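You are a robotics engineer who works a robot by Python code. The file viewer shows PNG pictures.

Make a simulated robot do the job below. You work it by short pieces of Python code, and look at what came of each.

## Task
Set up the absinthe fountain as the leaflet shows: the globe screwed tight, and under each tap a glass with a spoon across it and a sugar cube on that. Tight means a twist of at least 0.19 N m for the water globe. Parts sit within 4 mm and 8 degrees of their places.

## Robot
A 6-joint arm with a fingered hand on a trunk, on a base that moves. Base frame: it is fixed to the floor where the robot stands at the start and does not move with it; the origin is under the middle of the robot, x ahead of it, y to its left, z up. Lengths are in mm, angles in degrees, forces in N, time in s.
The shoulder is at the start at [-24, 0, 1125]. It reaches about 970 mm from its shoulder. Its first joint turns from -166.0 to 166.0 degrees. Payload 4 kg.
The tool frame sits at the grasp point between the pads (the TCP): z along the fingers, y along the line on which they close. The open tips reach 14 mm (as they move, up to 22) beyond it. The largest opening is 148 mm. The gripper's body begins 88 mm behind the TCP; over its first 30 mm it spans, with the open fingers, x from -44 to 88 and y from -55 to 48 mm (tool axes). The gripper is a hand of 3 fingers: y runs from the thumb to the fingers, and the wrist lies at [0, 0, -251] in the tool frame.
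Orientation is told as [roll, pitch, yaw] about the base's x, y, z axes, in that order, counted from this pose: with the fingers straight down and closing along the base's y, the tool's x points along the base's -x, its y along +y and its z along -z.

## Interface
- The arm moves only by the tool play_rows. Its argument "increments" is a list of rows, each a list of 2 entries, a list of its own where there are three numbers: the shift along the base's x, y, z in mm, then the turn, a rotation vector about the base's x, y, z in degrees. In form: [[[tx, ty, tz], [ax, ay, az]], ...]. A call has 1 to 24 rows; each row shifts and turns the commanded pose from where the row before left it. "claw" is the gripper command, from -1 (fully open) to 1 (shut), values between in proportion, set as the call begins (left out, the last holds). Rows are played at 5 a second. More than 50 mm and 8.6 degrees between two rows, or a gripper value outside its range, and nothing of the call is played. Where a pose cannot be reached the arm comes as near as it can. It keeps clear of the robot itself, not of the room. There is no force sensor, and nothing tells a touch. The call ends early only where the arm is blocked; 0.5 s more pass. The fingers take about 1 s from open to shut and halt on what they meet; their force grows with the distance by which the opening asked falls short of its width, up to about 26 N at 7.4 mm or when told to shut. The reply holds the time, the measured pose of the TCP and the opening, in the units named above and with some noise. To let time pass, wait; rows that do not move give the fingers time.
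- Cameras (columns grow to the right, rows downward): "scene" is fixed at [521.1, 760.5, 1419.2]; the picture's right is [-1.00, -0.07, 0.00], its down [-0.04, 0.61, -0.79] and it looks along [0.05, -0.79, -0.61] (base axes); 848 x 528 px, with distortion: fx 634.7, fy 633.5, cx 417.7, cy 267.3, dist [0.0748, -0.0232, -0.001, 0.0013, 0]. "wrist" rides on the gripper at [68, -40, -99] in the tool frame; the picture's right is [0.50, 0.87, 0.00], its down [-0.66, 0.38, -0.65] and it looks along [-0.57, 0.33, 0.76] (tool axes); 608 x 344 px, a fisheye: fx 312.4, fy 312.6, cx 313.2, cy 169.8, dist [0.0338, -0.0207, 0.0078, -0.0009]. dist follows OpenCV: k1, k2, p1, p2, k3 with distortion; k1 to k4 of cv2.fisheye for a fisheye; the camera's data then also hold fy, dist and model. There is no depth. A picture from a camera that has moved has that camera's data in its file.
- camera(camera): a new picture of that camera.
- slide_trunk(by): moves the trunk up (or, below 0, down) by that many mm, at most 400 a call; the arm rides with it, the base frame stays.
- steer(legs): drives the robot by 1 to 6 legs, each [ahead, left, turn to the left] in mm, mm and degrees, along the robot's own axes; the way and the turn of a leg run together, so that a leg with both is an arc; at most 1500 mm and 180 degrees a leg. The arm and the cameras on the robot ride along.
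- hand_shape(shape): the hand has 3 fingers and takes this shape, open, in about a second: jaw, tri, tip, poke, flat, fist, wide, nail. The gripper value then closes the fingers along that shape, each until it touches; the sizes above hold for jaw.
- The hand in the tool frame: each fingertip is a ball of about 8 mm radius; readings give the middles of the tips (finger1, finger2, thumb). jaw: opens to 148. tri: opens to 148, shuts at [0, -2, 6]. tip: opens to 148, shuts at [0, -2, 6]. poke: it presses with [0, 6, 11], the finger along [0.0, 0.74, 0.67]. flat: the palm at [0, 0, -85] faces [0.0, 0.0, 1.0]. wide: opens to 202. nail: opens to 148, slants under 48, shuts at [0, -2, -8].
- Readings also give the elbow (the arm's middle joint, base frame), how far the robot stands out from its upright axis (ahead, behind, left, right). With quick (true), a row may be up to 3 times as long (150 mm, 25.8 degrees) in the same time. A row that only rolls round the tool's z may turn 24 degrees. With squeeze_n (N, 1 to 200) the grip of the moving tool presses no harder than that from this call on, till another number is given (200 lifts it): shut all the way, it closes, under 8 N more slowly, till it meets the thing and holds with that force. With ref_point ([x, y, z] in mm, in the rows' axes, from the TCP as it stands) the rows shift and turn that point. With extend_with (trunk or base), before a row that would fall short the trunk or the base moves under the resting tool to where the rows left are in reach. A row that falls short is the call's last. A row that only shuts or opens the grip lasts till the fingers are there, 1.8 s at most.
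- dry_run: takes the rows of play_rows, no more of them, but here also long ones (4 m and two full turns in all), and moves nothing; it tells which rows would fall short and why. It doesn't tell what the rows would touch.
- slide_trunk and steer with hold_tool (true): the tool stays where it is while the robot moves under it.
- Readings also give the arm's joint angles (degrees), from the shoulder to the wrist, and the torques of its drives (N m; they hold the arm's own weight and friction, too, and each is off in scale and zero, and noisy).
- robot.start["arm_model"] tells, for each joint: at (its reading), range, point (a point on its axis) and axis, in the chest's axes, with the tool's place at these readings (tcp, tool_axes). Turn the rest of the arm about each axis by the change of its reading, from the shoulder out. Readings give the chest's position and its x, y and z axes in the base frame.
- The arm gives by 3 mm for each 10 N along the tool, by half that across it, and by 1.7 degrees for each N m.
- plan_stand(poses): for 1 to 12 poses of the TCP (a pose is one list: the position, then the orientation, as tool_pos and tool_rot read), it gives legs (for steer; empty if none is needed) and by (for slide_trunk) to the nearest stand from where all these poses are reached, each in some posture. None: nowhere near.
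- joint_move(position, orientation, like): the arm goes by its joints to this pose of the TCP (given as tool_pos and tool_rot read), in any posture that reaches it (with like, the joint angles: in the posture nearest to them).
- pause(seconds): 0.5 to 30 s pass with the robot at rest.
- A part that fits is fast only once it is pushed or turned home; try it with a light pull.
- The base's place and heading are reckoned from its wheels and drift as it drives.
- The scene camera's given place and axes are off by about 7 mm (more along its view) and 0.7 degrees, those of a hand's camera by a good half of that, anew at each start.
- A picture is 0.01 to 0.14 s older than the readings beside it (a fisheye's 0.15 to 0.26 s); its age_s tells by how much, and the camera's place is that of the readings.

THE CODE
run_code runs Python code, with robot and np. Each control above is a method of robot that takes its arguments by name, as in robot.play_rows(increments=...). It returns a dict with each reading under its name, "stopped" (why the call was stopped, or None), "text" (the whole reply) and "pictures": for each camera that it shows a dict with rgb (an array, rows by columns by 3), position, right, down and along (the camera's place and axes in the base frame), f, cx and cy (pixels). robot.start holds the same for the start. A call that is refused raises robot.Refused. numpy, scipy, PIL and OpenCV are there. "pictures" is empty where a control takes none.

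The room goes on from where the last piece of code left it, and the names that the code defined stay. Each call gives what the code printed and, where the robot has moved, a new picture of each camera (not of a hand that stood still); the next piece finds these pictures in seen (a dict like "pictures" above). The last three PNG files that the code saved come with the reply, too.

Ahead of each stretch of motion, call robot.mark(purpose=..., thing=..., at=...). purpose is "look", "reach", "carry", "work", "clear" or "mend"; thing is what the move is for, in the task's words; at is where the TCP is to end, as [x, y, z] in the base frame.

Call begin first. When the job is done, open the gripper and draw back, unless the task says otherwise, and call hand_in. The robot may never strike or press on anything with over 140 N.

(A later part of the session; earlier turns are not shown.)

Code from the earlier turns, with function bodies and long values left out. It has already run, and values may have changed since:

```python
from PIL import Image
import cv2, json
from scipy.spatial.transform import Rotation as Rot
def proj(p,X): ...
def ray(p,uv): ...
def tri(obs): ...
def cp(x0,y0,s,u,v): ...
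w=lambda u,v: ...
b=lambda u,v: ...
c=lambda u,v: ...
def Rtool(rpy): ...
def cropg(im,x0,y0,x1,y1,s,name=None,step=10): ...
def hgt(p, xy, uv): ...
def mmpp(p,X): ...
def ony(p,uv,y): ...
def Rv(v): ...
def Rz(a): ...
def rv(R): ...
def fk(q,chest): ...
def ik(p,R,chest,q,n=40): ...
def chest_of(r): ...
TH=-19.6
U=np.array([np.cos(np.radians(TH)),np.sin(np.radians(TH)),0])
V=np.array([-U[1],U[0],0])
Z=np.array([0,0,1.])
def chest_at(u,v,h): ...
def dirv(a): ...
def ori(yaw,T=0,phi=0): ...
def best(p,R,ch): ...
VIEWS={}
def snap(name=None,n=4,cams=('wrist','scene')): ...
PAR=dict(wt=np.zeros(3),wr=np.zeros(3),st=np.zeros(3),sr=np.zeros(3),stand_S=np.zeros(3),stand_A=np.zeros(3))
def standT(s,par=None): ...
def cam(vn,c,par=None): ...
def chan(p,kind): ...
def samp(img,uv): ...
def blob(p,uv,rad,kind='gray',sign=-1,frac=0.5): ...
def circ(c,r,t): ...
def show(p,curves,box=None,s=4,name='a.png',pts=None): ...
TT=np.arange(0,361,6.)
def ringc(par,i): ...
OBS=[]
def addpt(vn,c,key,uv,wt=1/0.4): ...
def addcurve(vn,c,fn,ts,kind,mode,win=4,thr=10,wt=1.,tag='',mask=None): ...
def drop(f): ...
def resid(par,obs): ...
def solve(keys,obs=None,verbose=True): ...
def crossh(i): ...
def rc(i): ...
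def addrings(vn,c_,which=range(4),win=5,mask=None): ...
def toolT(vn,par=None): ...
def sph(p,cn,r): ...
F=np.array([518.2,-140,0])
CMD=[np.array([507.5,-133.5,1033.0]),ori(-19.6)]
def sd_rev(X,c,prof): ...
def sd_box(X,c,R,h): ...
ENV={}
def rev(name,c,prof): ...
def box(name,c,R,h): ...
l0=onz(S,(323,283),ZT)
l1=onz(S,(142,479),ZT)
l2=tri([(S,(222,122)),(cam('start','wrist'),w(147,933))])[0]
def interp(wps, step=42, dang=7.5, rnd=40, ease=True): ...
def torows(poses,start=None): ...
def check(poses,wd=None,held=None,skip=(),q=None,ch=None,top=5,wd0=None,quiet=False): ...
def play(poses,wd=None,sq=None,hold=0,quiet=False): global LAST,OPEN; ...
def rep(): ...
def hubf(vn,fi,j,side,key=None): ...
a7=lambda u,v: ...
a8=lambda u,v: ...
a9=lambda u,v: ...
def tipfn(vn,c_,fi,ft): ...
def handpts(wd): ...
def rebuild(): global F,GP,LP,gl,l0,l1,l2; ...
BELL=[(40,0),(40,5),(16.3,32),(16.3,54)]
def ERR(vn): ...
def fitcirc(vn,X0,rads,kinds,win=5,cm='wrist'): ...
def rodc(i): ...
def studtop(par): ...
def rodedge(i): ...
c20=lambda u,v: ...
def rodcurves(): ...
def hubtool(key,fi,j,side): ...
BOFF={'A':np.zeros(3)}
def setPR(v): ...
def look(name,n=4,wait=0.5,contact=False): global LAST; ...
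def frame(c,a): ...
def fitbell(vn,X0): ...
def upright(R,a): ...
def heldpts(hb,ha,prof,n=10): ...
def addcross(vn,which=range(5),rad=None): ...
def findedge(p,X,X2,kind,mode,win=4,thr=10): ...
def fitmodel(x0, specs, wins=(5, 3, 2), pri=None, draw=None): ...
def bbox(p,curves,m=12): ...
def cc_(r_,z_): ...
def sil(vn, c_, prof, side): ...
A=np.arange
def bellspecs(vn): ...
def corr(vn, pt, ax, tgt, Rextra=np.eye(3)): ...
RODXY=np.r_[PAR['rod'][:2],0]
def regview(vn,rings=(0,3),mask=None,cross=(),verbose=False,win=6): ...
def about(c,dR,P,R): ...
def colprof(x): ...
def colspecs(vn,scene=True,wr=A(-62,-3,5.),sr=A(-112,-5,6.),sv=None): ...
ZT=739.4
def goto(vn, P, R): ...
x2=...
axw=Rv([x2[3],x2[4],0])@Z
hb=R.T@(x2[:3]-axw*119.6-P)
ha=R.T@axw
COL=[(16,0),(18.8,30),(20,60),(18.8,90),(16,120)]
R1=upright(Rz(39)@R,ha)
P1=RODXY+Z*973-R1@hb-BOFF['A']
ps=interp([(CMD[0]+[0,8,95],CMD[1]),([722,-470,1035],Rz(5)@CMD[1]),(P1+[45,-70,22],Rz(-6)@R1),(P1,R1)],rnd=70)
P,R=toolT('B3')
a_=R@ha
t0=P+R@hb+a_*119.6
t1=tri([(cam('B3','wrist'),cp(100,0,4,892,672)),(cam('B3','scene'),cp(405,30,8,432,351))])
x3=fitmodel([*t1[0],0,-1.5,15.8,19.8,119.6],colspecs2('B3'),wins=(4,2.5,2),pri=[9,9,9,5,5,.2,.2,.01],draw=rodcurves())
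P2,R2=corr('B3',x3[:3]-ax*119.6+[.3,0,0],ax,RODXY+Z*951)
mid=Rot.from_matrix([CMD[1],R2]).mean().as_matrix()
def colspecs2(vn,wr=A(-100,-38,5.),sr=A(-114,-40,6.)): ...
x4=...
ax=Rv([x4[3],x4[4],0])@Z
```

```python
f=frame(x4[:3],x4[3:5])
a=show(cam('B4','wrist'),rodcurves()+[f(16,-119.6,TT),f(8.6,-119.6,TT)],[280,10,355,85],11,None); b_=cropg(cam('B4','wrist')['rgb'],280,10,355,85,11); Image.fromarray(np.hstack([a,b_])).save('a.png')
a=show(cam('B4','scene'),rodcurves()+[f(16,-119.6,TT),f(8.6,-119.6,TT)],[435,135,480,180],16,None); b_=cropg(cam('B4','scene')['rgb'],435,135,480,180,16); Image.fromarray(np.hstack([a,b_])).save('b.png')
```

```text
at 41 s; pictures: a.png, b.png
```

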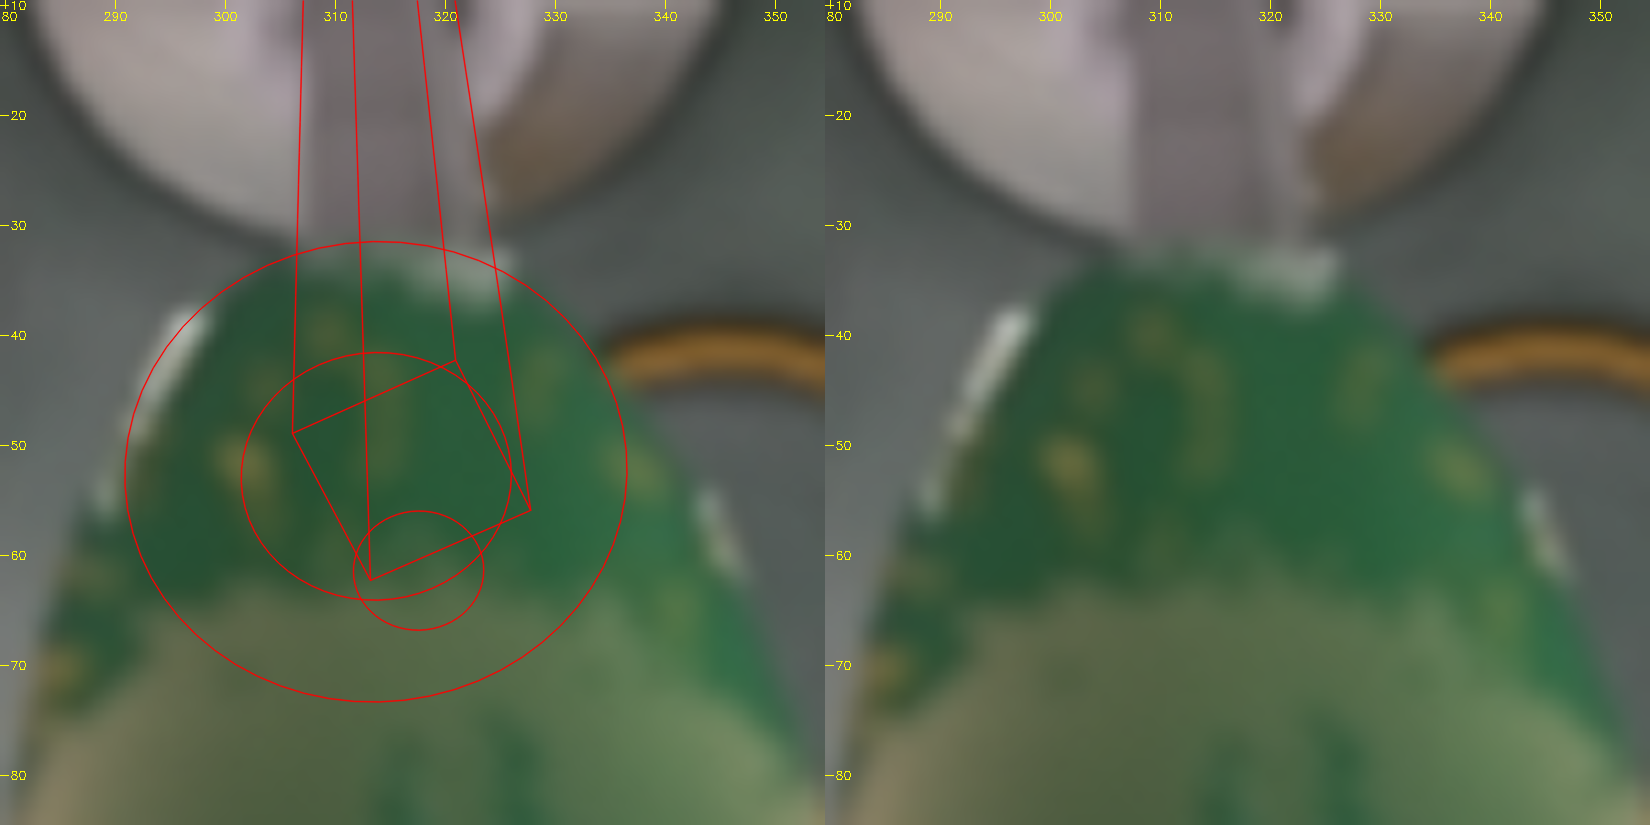

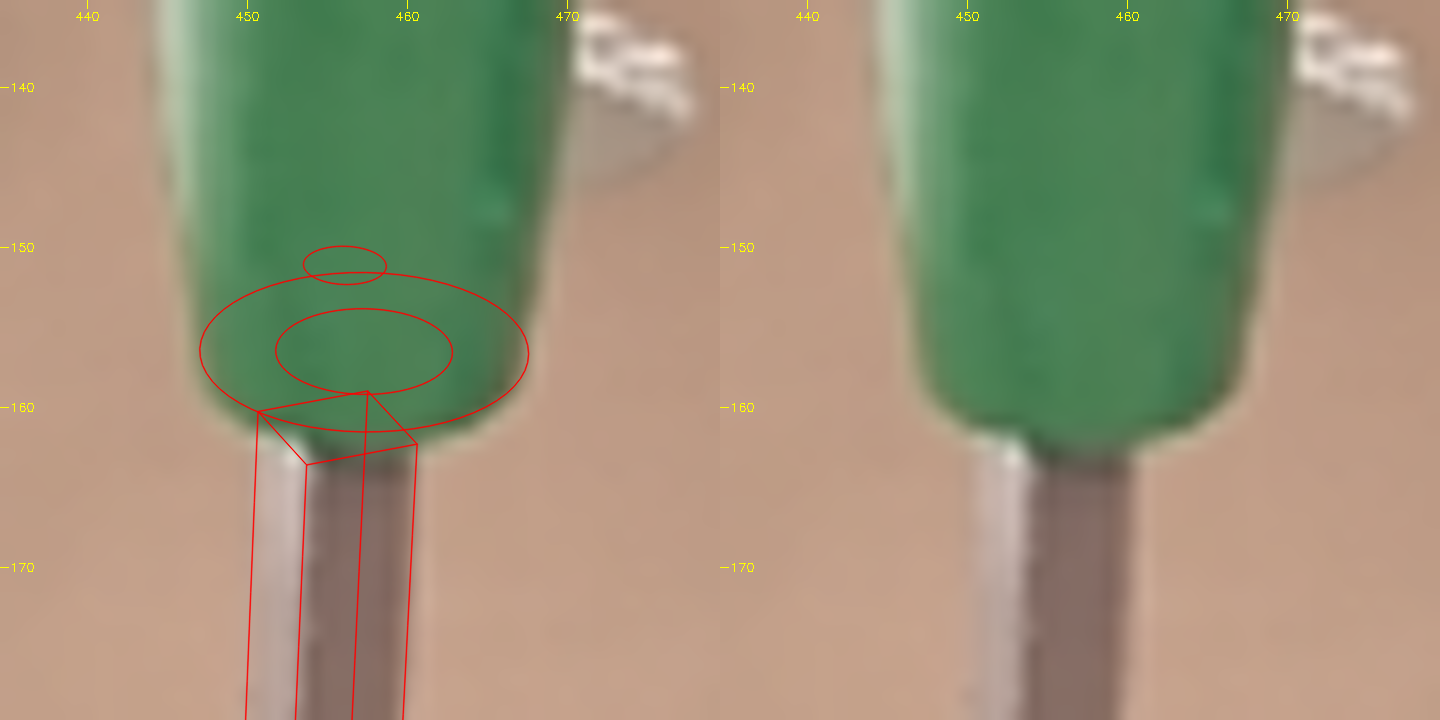

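```python
botc=np.array([515.6,-141.2,952.0]); ax=x4[:3]-botc; ax/=np.linalg.norm(ax)
P2,R2=corr('B4',botc,ax,RODXY+Z*948)
play([(P2+Z*2,R2),(P2,R2)]); v=look('B5',6)
pp=regview('B5',mask=lambda uv:(uv[:,0]<280)|(uv[:,0]>340)&(uv[:,1]<62),cross=(0,1,2,3,4))
x5=fitmodel([*(RODXY+Z*1068),0,0,15.9,20.2,120.3],colspecs2('B5',wr=A(-118,-38,5.)),wins=(4,2.5,2),pri=[9,9,9,5,5,.1,.1,.01],draw=rodcurves())
ax=Rv([x5[3],x5[4],0])@Z; print('bottom',x5[:3]-ax*120,'rod',PAR['rod'][:4])
f=frame(x5[:3],x5[3:5])
a=show(cam('B5','wrist'),rodcurves()+[f(16,-120,TT),f(8.6,-120,TT)],[280,10,355,85],11,None)
b_=show(cam('B5','scene'),rodcurves()+[f(16,-120,TT),f(8.6,-120,TT)],[430,130,485,185],15,None); Image.fromarray(np.hstack([a,b_])).save('b.png')
```

```text
t 42.1 pos [518.6, -141.1, 1060.0] err [ 1.74 -0.62  0.75] [ 0.06  0.16 -0.06] w 33.7 q [-13.8, -1.2, 0.0, 122.0, -0.9, 50.2, -64.7] 
   tq [-0.67, -11.12, -0.46, -7.7, -0.1, -0.02, -0.02] tips [[20.1, 13.1, 3.4], [-17.7, 10.9, 5.0], [0.4, -21.4, 5.3]]
B5 P [ 517.44 -141.94 1059.93] read-Pm [0.71 1.04 0.01] Pm-cmd-b [ 1.15 -0.67  0.2 ] rot-cmd [-0.    0.13 -0.06] w 34.1
e_B5 [ 0.52  0.03 -0.15 -0.03 -0.04  0.04] +- [0.3  0.31 0.35 0.05 0.05 0.04]
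rms []
tmp [ 517.54 -140.39 1068.27    0.14    0.15   15.77   20.34  120.3 ] +- [0.13 0.05 0.14 0.07 0.11 0.09 0.07 0.01]
rms [('B5w', 'tmp', 0.64), ('B5s', 'tmp', 0.76), ('B5s', 'tmp', 0.63), ('B5w', 'tmp', 1.3), ('B5w', 'tmp', 0.81), ('B5s', 'tmp', 0.85)]
bottom [ 517.23 -140.09  948.27] rod [ 517.59 -139.47  945.62  963.09]
at 43 s; pictures: scene, wrist, fit.png, b.png
```

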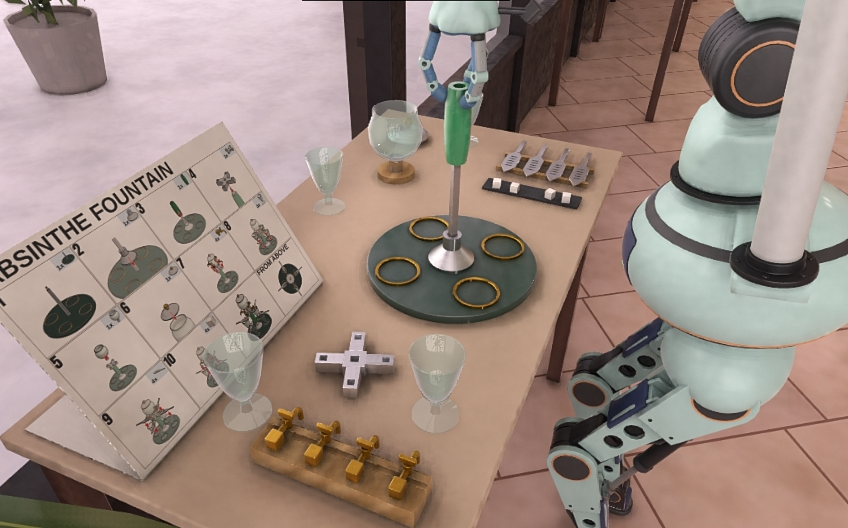

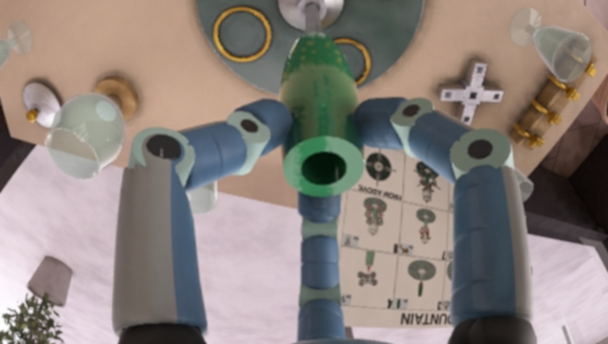

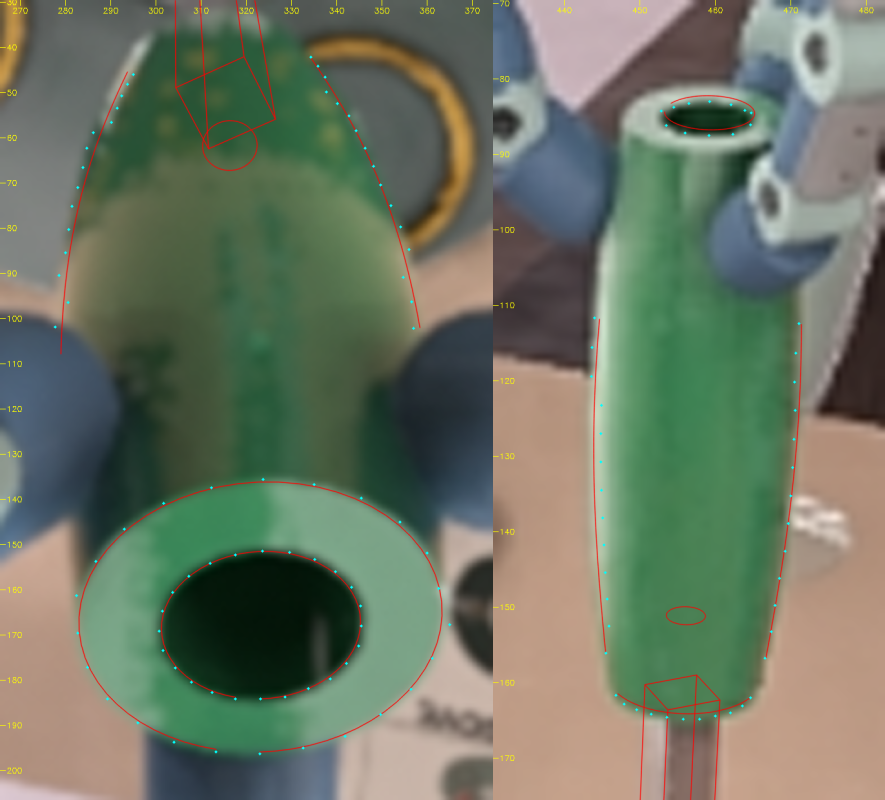

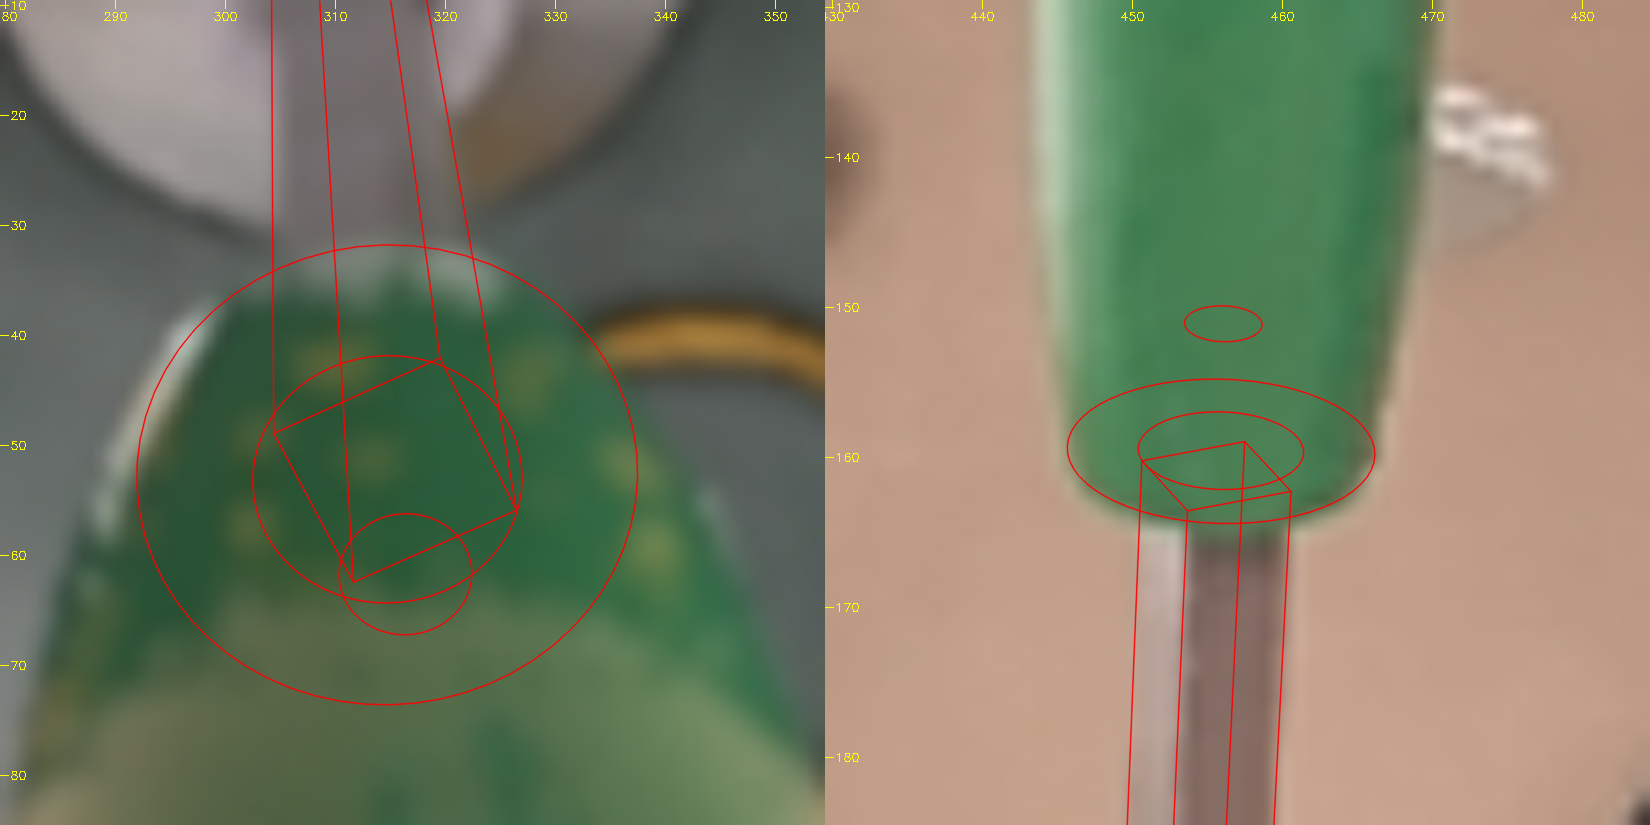

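```python
P2=CMD[0]+[0.1,0.6,0]; R2=CMD[1]
play([(P2-Z*d,R2) for d in (1.5,3.5,6,10)]); v=look('B6',6,contact=True)
pp=regview('B6',mask=lambda uv:(uv[:,0]<280)|(uv[:,0]>340)&(uv[:,1]<62),cross=(0,1,2,3,4))
x6=fitmodel([*(RODXY+Z*1060),0,0,15.9,20.2,120.3],colspecs2('B6',wr=A(-118,-38,5.)),wins=(7,2.5,2),pri=[9,9,9,5,5,.1,.1,.01],draw=rodcurves())
ax=Rv([x6[3],x6[4],0])@Z; print('bottom',x6[:3]-ax*120,'rod',PAR['rod'][:4])
```

```text
t 43.9 pos [516.7, -141.4, 1049.0] err [-0.26 -1.52 -0.25] [ 0.06  0.16 -0.06] w 33.7 q [-14.0, -0.4, 0.0, 123.0, -1.0, 48.4, -64.5] 
   tq [-0.76, -11.92, -0.43, -8.09, -0.02, 0.13, -0.08] tips [[20.1, 13.1, 3.4], [-17.7, 10.9, 5.0], [0.4, -21.4, 5.3]]
B6 P [ 516.18 -141.93 1049.17] read-Pm [0.52 0.63 0.03] Pm-cmd-b [-0.55 -1.06 -0.62] rot-cmd [ 0.01  0.08 -0.07] w 33.9
e_B6 [ 0.69  0.65  0.08  0.04 -0.06  0.08] +- [0.3  0.31 0.35 0.05 0.05 0.05]
rms [('B6w', 'ch', 4.27)]
tmp [ 516.21 -139.76 1057.99    0.54   -0.28   15.81   20.43  120.3 ] +- [0.13 0.05 0.14 0.06 0.11 0.09 0.07 0.01]
rms [('B6w', 'tmp', 0.53), ('B6s', 'tmp', 0.72), ('B6s', 'tmp', 0.67), ('B6w', 'tmp', 1.16), ('B6s', 'tmp', 0.53), ('B6w', 'tmp', 0.77), ('B6s', 'tmp', 0.87)]
bottom [ 516.78 -138.63  938.  ] rod [ 517.59 -139.47  945.62  963.09]
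at 44 s; pictures: scene, wrist, fit.png
```

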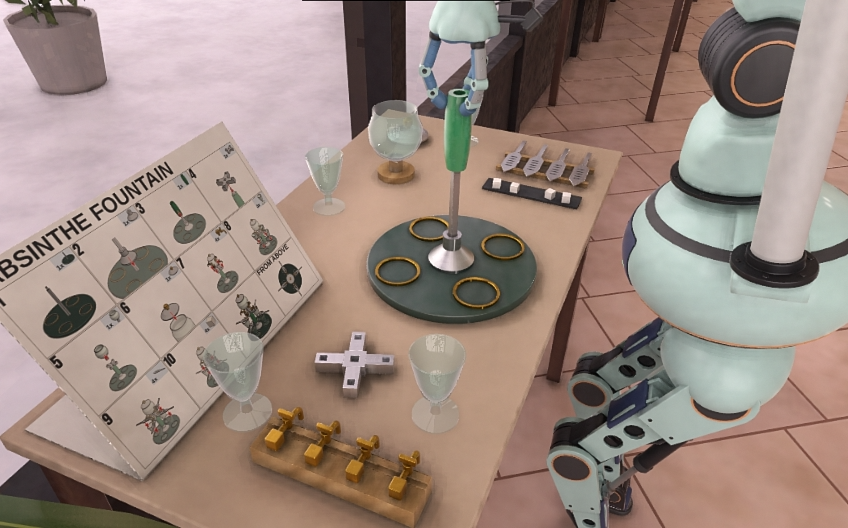

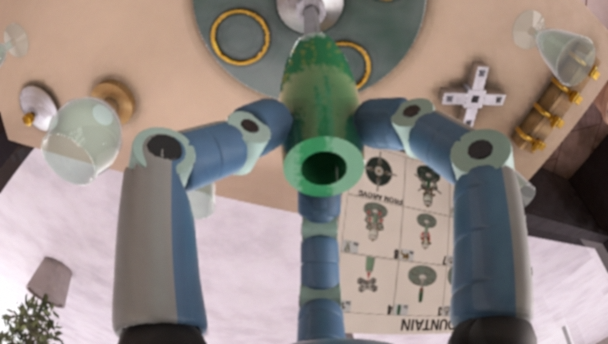

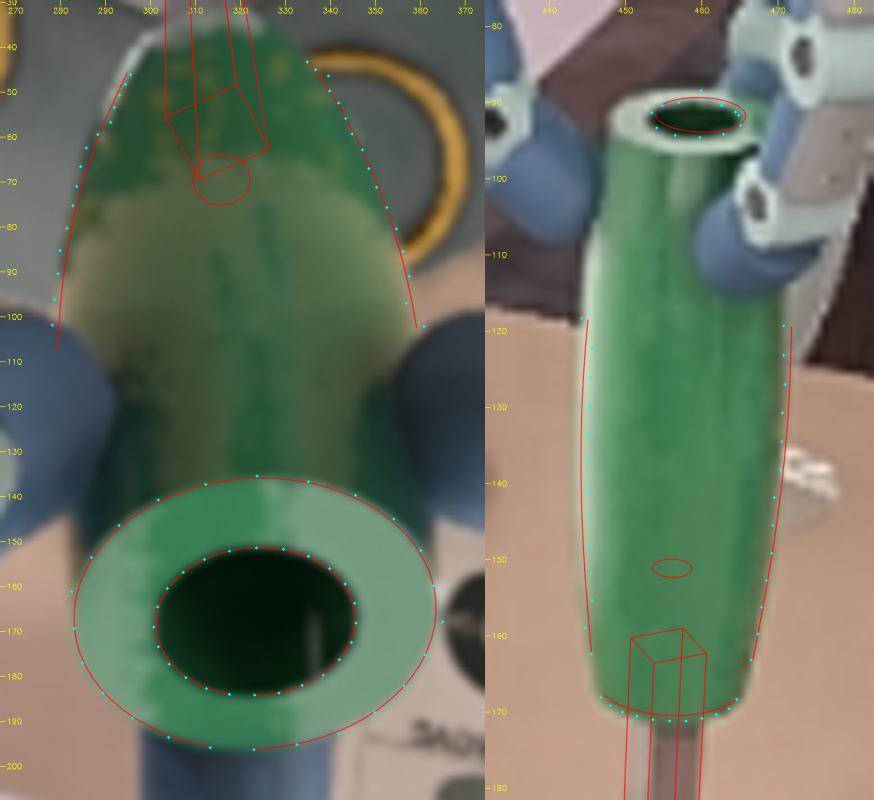

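```python
drop(lambda o:o[0]=='B6')
P2=CMD[0]+[0.8,0.2,0]; R2=CMD[1]
ps=interp([(P2-Z*25,R2),(P2-Z*122,R2)],step=22)+[(P2-Z*128,R2),(P2-Z*131.5,R2)]
check(ps,34,wd0=34,top=3)
play(ps); v=look('B7',4,contact=True)
x=fitmodel([*RODXY[:2],928.5],[('B7','wrist',lambda x,t:circ(x,15.8,t),A(0,360,12),'rgb',0,6,lambda uv:(uv[:,1]<175)),('B7','scene',lambda x,t:circ(x,15.8,t),A(0,360,20),'rgb',0,6,None)])
```

```text
n 9 ikerr 0.2 qend [-13.  15.   0. 130.  -1.  26. -64.] maxdq [0. 3. 0. 1. 0. 4. 0.] min|J6| 26.0
  clear [('rod', (8.5, 5, 11)), ('bell', (93.7, 8, 35)), ('base', (141.6, 8, 35))]
t 46.7 pos [519.4, -139.4, 920.0] err [1.64 0.28 2.25] [-0.04 -0.01 -0.06] w 34.4 q [-13.6, 15.0, 0.0, 129.5, -1.7, 26.5, -64.0] 
   tq [-1.89, -12.9, -0.18, -5.85, 0.4, -0.56, -0.12] tips [[20.0, 11.7, 3.9], [-17.7, 10.9, 5.0], [0.4, -21.4, 5.3]]
B7 P [ 518.66 -140.31  919.86] read-Pm [0.74 0.91 0.14] Pm-cmd-b [1.13 0.36 1.57] rot-cmd [-0.07  0.03 -0.06] w 34.4
tmp [ 517.77 -139.36  928.81] +- [0.18 0.07 0.24]
rms [('B7s', 'tmp', 0.72)]
at 47 s; pictures: scene, wrist
```

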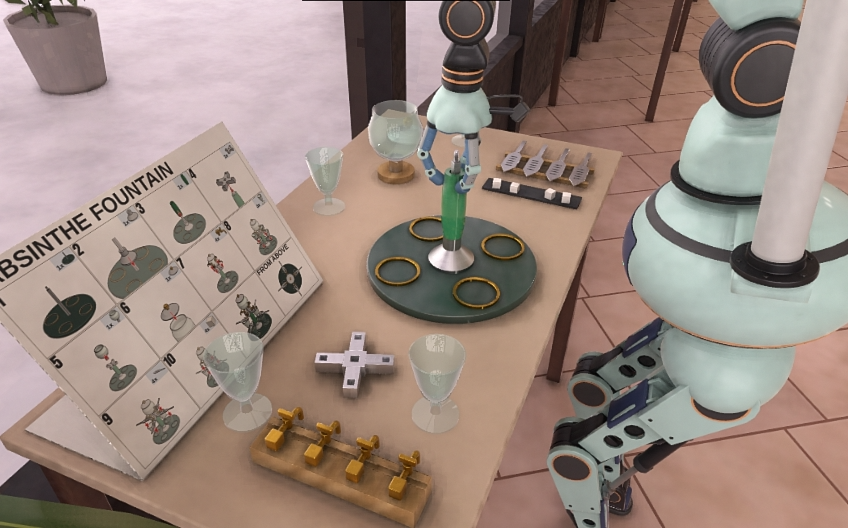

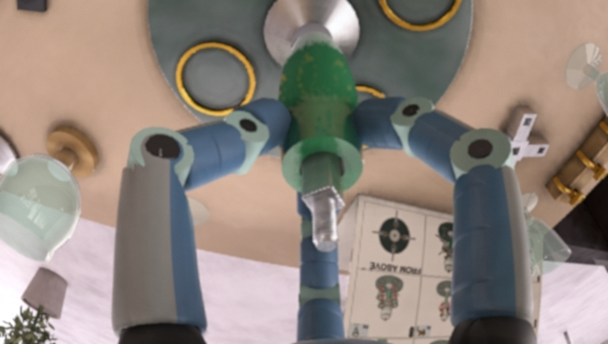

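```python
rev('col',[*F[:2],808.6],COL); rev('rod',[*F[:2],754],[(8.3,0),(8.3,191.6),(4,191.7),(4,209)]); box('table',634*U+40*V+Z*(ZT-20),Rz(TH),[303,572,20])
X=PAR['cross']; Rx=ori(X[3]); Px=np.r_[X[:2],757.5]-Rx@[0,9.7,0]-BOFF['A']
P_,R_=CMD
ps=interp([(P_+Z*75,R_),([590,10,950],ori(-10)),(Px+Z*65,Rx)],rnd=60)
check(ps,108,wd0=80); check([(Px,Rx)],108,wd0=108)
robot.mark(purpose='clear',thing='green column',at=(P_+Z*75).tolist())
play([],108,hold=1,quiet=True)
robot.mark(purpose='reach',thing='cross',at=Px.tolist())
play(ps); v=look('C1')
def crosscurves(x,z=0):
    R=Rv([x[4],x[5],0])@Rz(x[3]); L,Wd,Hb,Ho,So=CD; out=[]
    q=np.array([[L,-Wd],[L,Wd],[Hb,Wd],[Hb,Hb],[Wd,Hb]]); o=np.vstack([np.c_[q,np.full(5,z)]@Rz(90*k).T for k in range(4)]); out.append(np.vstack([o,o[:1]])@R.T+x[:3])
    sq=np.array([[1,1,0],[-1,1,0],[-1,-1,0],[1,-1,0],[1,1,0.]]); out.append(sq*Ho@R.T+x[:3])
    for k in range(4): out.append((sq*So+[45,0,0])@Rz(90*k).T@R.T+x[:3])
    return out
CD=[53,8,12,6.3,4.3]
show(cam('C1','wrist'),crosscurves(np.r_[X[:4],0,0]),[170,0,470,220],5)
```

```text
n 11 ikerr 0.0 qend [-41.  46.   0.  92.  -8.  37. -63.] maxdq [5. 6. 0. 6. 2. 6. 2.] min|J6| 26.0
  clear [('rod', (-4.3, 3, 35)), ('col', (28.5, 3, 35)), ('glassC', (34.9, 10, 5)), ('glassD', (50.5, 10, 17)), ('table', (66.3, 10, 11))]
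n 1 ikerr 0.0 qend [-41.  54.   0.  89. -10.  31. -63.] maxdq [27. 39.  0. 40.  8.  5.  1.] min|J6| 26.0
  clear [('table', (1.3, 0, 11)), ('glassC', (43.8, 0, 11)), ('glassD', (59.3, 0, 23)), ('base', (66.1, 0, 35)), ('leaflet', (89.1, 0, 23))]
t 51.4 pos [654.1, 101.5, 822.5] err [ 1.24 -3.82  0.54] [-0.2  -0.11 -0.21] w 109.1 q [-41.2, 45.8, 0.0, 92.1, -8.7, 36.6, -63.1] 
   tq [-1.57, -21.04, -0.1, -5.68, 0.08, 0.07, -0.14] tips [[52.5, 30.0, 6.3], [-52.7, 30.8, 6.5], [0.2, -62.4, 6.3]]
C1 P [653.12 102.26 822.67] read-Pm [ 0.97 -0.07 -0.34] Pm-cmd-b [ 0.69 -2.97  0.24] rot-cmd [-0.05 -0.19 -0.3 ] w 109.1
at 52 s; pictures: scene, wrist, a.png
```

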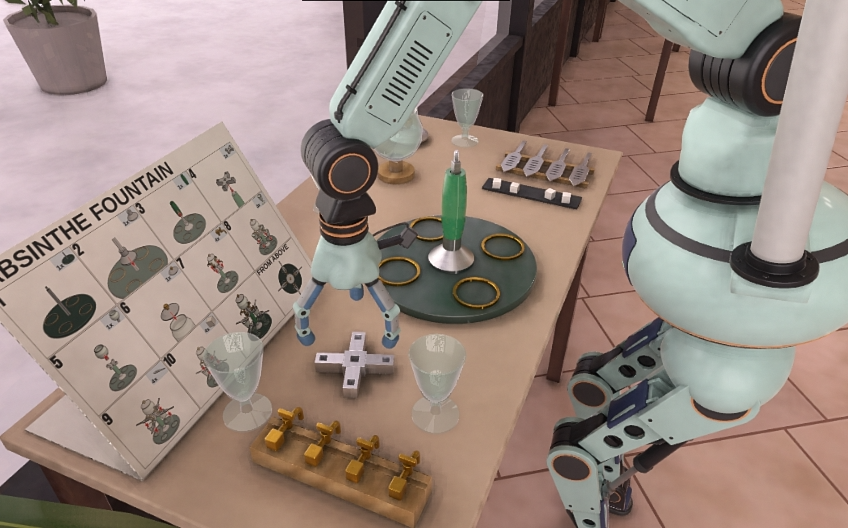

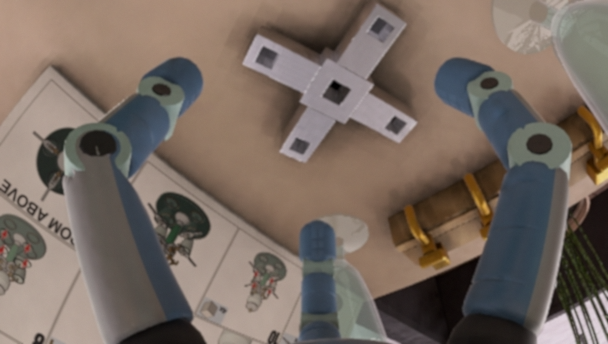

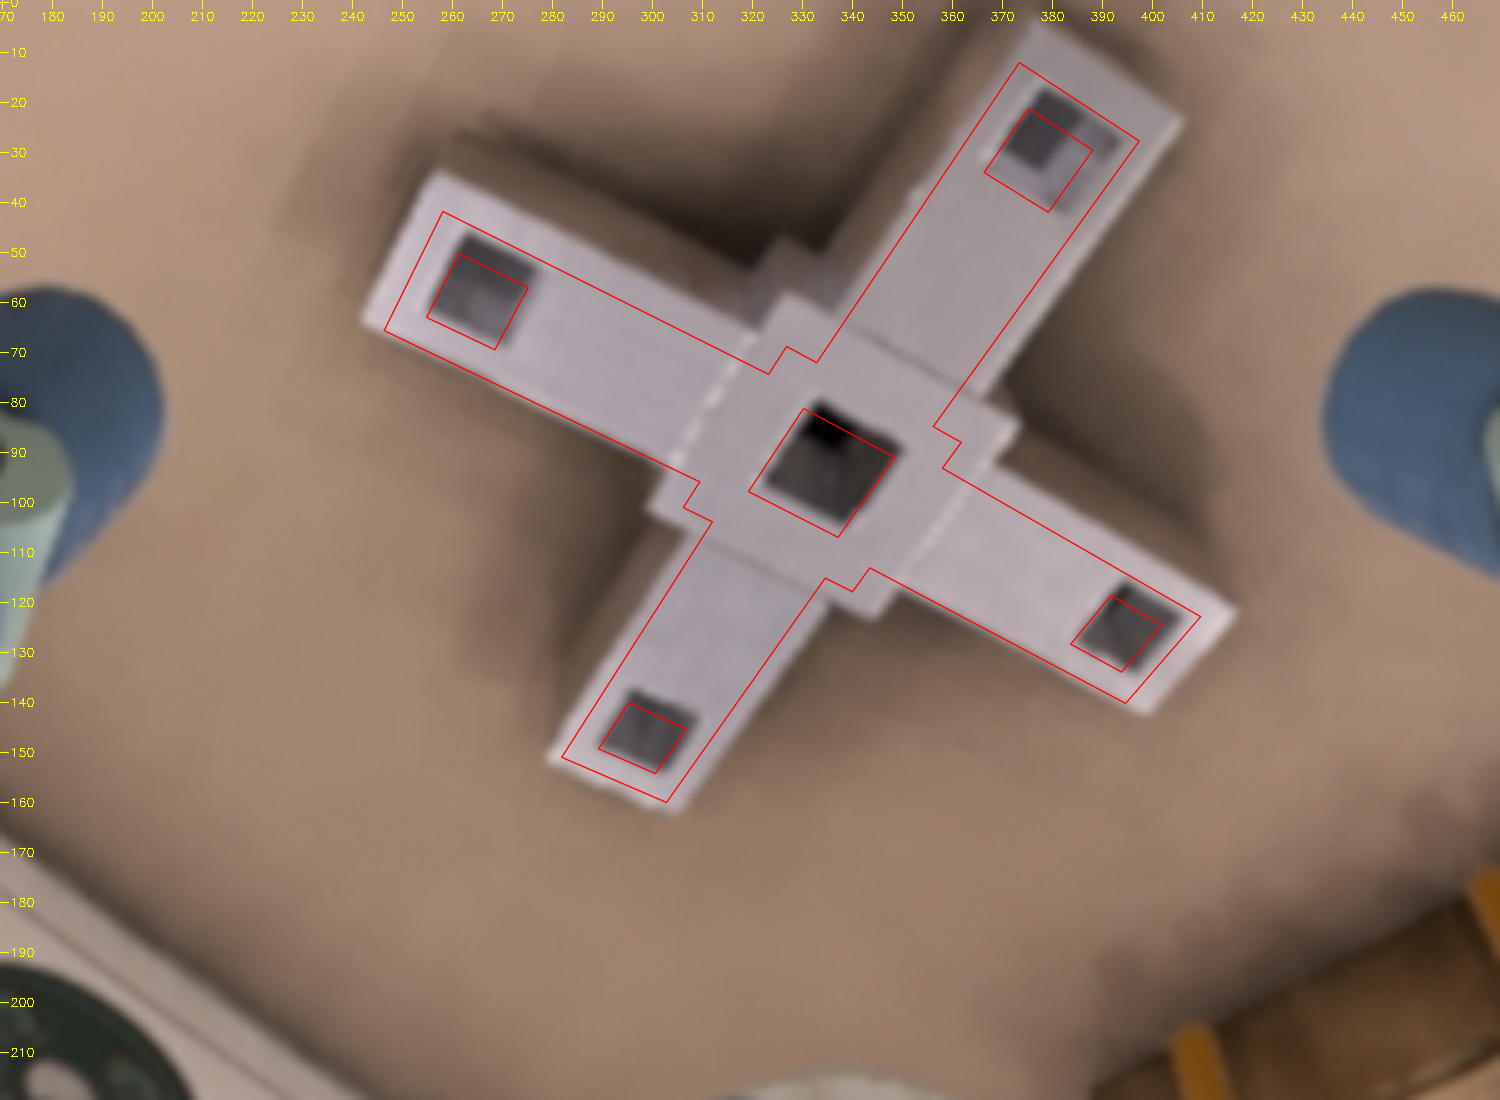

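```python
a=VIEWS['A0']['scene']['f32'];b_=VIEWS['C1']['scene']['f32']
for bx in [(450,275,502,310),(478,230,527,262),(448,146,464,166)]:
    A_=a[bx[1]:bx[3],bx[0]:bx[2]].mean(2).astype(np.float64);B_=b_[bx[1]:bx[3],bx[0]:bx[2]].mean(2).astype(np.float64)
    print(cv2.phaseCorrelate(A_,B_,cv2.createHanningWindow(A_.shape[::-1],cv2.CV_64F)),cv2.phaseCorrelate(A_.copy(),A_.copy())[0])
def safe(ps,wd=None,lim=4,**k):
    qs,e,res=check(ps,wd,**k); m=min(v_[0] for v_ in res.values())
    assert e<2 and m>=lim and np.abs(np.diff(qs,axis=0)).max()<30,'path not safe'
    return qs
def seg(a,b): return lambda x,t: a(x)+np.outer(t,b(x)-a(x))
def crosspt(k,fx):
    return lambda x: Rv([x[4],x[5],0])@Rz(x[3]+90*k)@np.array(fx(x[6:]),float)+x[:3]
def crossspecs(vn,c_='wrist',mask=None,holes=True,arms=range(4),thr=6):
    S=[]
    for k in arms:
        for sd in(1,-1): S.append((vn,c_,seg(crosspt(k,lambda d,sd=sd:[d[2],sd*d[1],0]),crosspt(k,lambda d,sd=sd:[d[0],sd*d[1],0])),np.linspace(.2,.9,5),'gray',0,thr,mask))
        S.append((vn,c_,seg(crosspt(k,lambda d:[d[0],-d[1],0]),crosspt(k,lambda d:[d[0],d[1],0])),np.linspace(.25,.75,3),'gray',0,thr,mask))
        if holes:
            S.append((vn,c_,seg(crosspt(k,lambda d:[d[3],-d[3],0]),crosspt(k,lambda d:[d[3],d[3],0])),np.linspace(.3,.7,3),'gray',0,thr,mask))
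            for j in range(4): S.append((vn,c_,seg(crosspt(k,lambda d,j=j:Rz(90*j)@[d[4],-d[4],0]+[45,0,0]),crosspt(k,lambda d,j=j:Rz(90*j)@[d[4],d[4],0]+[45,0,0])),np.linspace(.3,.7,3),'gray',0,thr,mask))
    return S
addcross('C1',[0,1,2,3]); solve(['e_C1'],[o for o in OBS if o[0]=='C1'])
xx=fitmodel([*X[:4],0,0,55,10,15,6.2,5],crossspecs('C1'),wins=(4,2.5,2),pri=[2,2,.5,3,.01,.01,3,3,.01,2,2])
```

```text
((-0.04144595296407161, 0.06714901411717022), 0.9921361083792869) (0.0, 0.0)
((-0.16971558304340562, 0.05710552711774852), 1.0241610218986255) (0.0, 0.0)
((0.02916437334218802, -0.1586407874890572), 0.9644583028702888) (0.0, 0.0)
e_C1 [ 1.66 -0.19  0.17 -0.01 -0.03 -0.03] +- [0.21 0.21 0.36 0.06 0.06 0.06]
rms [('C1w', 'ch', 0.58), ('C1w', 'ch', 0.48), ('C1w', 'ch', 2.57)]
tmp [652.05 114.1  758.25   1.32  -0.     0.    56.31  10.1   15.     6.14   5.24] +- [0.1  0.09 0.24 0.06 0.01 0.01 0.13 0.05 0.01 0.09 0.05]
rms [('C1w', 'tmp', 0.49), ('C1w', 'tmp', 0.62), ('C1w', 'tmp', 0.73), ('C1w', 'tmp', 0.57), ('C1w', 'tmp', 1.63)]
at 52 s; pictures: fit.png
```

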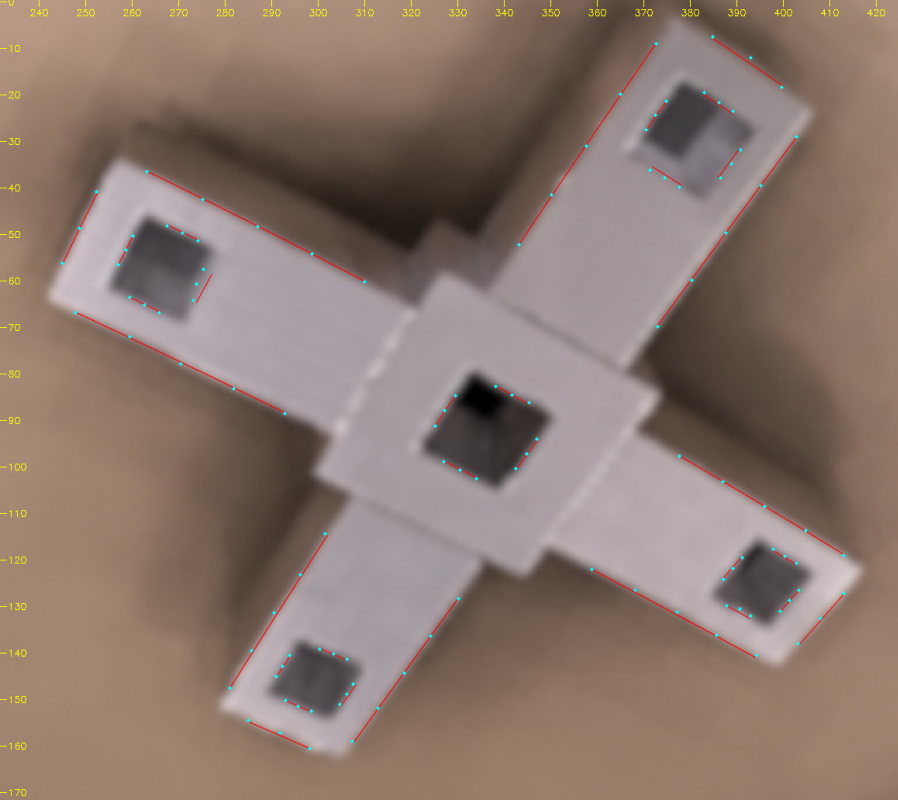

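```python
drop(lambda o:o[0]=='C1')
CD=list(xx[6:]); Rx=ori(xx[3]); Pg,Rg=goto('C1',np.r_[xx[:2],757.5]-Rx@[0,8.7,0],Rx); Rg=Rv([.05,.15,.25])@Rg
ps=interp([(Pg+Z*25,Rg),(Pg,Rg)],step=25,rnd=10); safe(ps,108,lim=0,wd0=108,top=2)
play(ps); v=look('C2')
x2=fitmodel([*xx[:4],0,0,*CD],crossspecs('C2',arms=range(4)),wins=(5,2.5,2),pri=[3,3,3,3,.01,.01,.01,.01,.01,.01,.01])
P,R=toolT('C2'); print('cross in tool',R.T@(x2[:3]-P),rv(R@ori(x2[3]).T))
```

```text
n 4 ikerr 0.2 qend [-41.  54.   0.  90.  -9.  31. -62.] maxdq [0. 3. 0. 1. 0. 2. 0.] min|J6| 31.0
  clear [('table', (0.8, 3, 23)), ('glassC', (34.8, 0, 4))]
t 53.0 pos [650.9, 107.7, 758.4] err [ 0.57 -0.95  1.77] [-0.15 -0.15 -0.27] w 109.1 q [-41.1, 53.5, 0.0, 89.7, -9.9, 31.4, -61.7] 
   tq [-2.45, -21.17, -0.58, -5.93, -0.07, 0.02, -0.1] tips [[52.5, 30.0, 6.3], [-52.7, 30.8, 6.5], [0.2, -62.4, 6.3]]
C2 P [650.59 107.74 757.42] read-Pm [0.2  0.23 0.87] Pm-cmd-b [0.69 0.11 0.37] rot-cmd [-0.11 -0.22 -0.22] w 109.1
tmp [650.79 115.21 758.15   1.36  -0.     0.    56.31  10.09  15.     6.15   5.24] +- [0.07 0.05 0.09 0.05 0.01 0.01 0.01 0.01 0.01 0.01 0.01]
rms [('C2w', 'tmp', 0.48), ('C2w', 'tmp', 0.84), ('C2w', 'tmp', 1.11), ('C2w', 'tmp', 1.01), ('C2w', 'tmp', 0.8), ('C2w', 'tmp', 0.7)]
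cross in tool [-0.38  7.47 -0.74] [-0.06 -0.07 -0.01]
at 54 s; pictures: scene, wrist, fit.png
```

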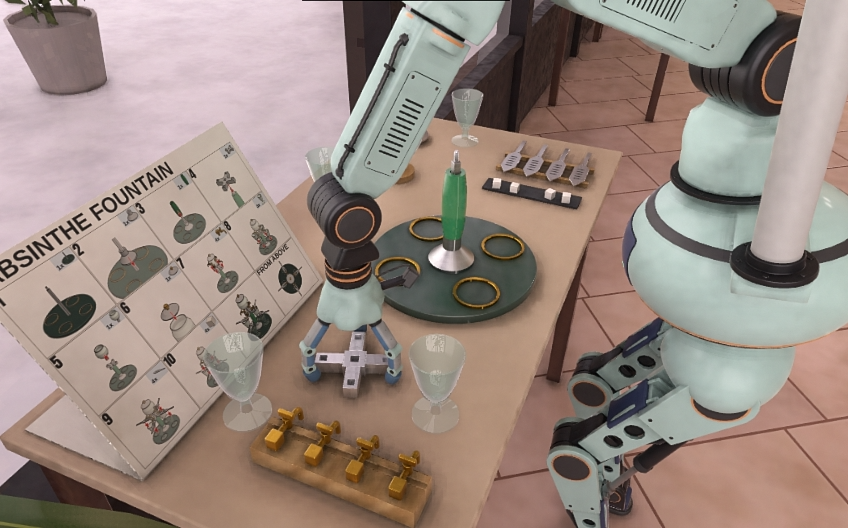

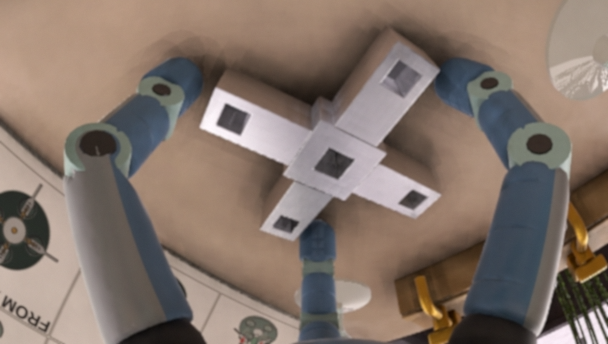

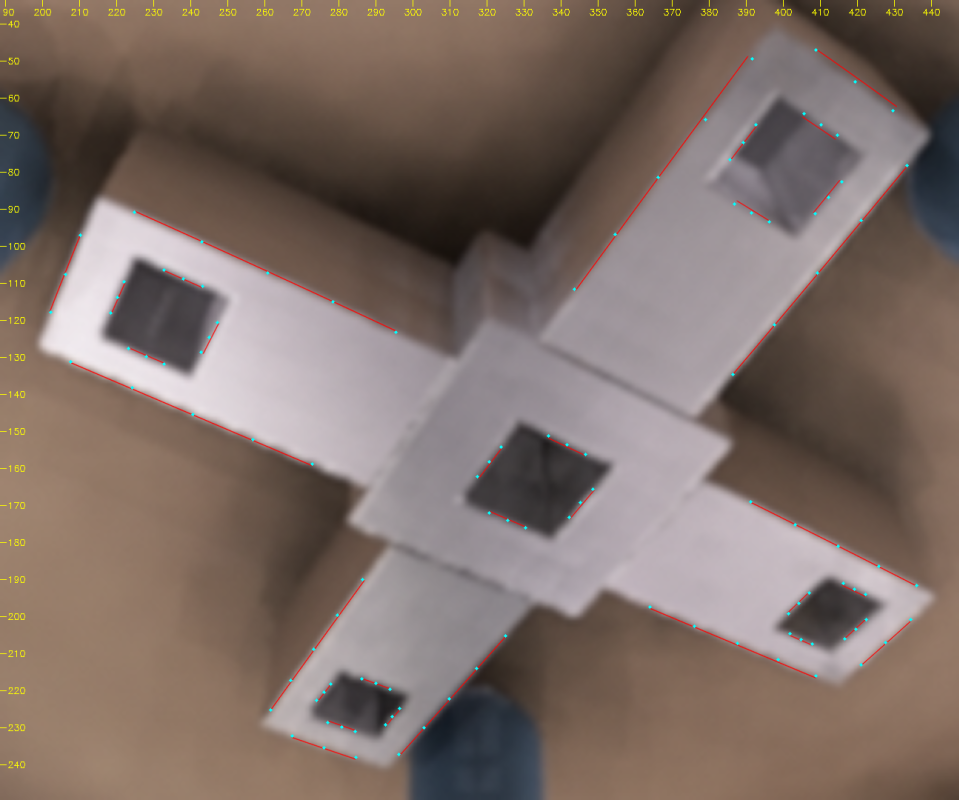

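```python
play([],0,sq=15,hold=2); v=look('C3',wait=0,contact=True)
x3=fitmodel([*x2[:4],0,0,*CD],crossspecs('C3'),wins=(6,2.5,2),pri=[5,5,3,5,3,3,.01,.01,.01,.01,.01])
P,R=toolT('C3'); print('cross in tool',R.T@(x3[:3]-P),rv(R@ori(x3[3]).T))
rebuild(); rev('col',[*F[:2],808.6],COL); rev('bell',[*F[:2],754],BELL); rev('rod',[*F[:2],754],[(8.3,0),(8.3,191.6),(4,191.7),(4,209)])
le1=(l1-l0)/np.linalg.norm(l1-l0); le2=l2-l0; le2-=le1*(le1@le2); le2/=np.linalg.norm(le2)
def rect(p,O,ex,ey,wd,ht,res):
    gx,gy=np.meshgrid(np.arange(0,wd,res),np.arange(0,ht,res)); X_=O+gx.reshape(-1,1)*ex+gy.reshape(-1,1)*ey
    uv=proj(p,X_).astype(np.float32).reshape(*gx.shape,2)
    return cv2.remap(p['rgb'],uv[...,0],uv[...,1],cv2.INTER_LANCZOS4)
ims=[rect(cam(k,'wrist'),l0+le1*310+le2*110,-le1,-le2,310,110,.2) for k in('C1','C2')]
Image.fromarray(np.vstack(ims)).save('a.png')
```

```text
t 56.4 pos [650.8, 107.3, 757.5] err [ 0.47 -1.35  0.87] [-0.05 -0.15 -0.27] w 74.1 q [-41.1, 53.5, 0.0, 89.7, -9.8, 31.3, -61.8] 
   tq [-1.95, -21.8, 0.0, -5.71, -0.02, 0.07, -0.14] tips [[25.6, 18.5, 4.0], [-24.7, 19.2, 3.9], [0.1, -57.1, 5.4]]
C3 P [650.68 107.57 756.99] read-Pm [ 0.12 -0.27  0.51] Pm-cmd-b [ 0.57 -0.09 -0.17] rot-cmd [-0.08 -0.16 -0.22] w 74.1
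tmp [649.33 112.44 757.97   1.33  -0.07   0.11  56.31  10.09  15.     6.15   5.24] +- [0.08 0.06 0.11 0.07 0.11 0.13 0.01 0.01 0.01 0.01 0.01]
rms [('C3w', 'tmp', 0.46), ('C3w', 'tmp', 0.63), ('C3w', 'tmp', 0.48), ('C3w', 'tmp', 0.56), ('C3w', 'tmp', 1.56), ('C3w', 'tmp', 0.54), ('C3w', 'tmp', 0.65), ('C3w', 'tmp', 1.02), ('C3w', 'tmp', 0.53)]
cross in tool [ 1.24  4.9  -0.98] [-0.03 -0.01  0.02]
{'A': array([ 766.58, -319.9 ,  741.4 ]), 'B': array([ 495.36, -631.76,  741.4 ]), 'C': array([532.26, 194.55, 741.4 ]), 'D': array([784.3 , 206.47, 741.4 ])} [ 643.16 -452.11  755.4 ] [ 630.38 -639.8   747.4 ] [733.94 -77.01 739.4 ] [882.15 311.99 739.4 ] [ 873.12 -128.48 1002.38]
at 56 s; pictures: scene, wrist, fit.png, a.png
```

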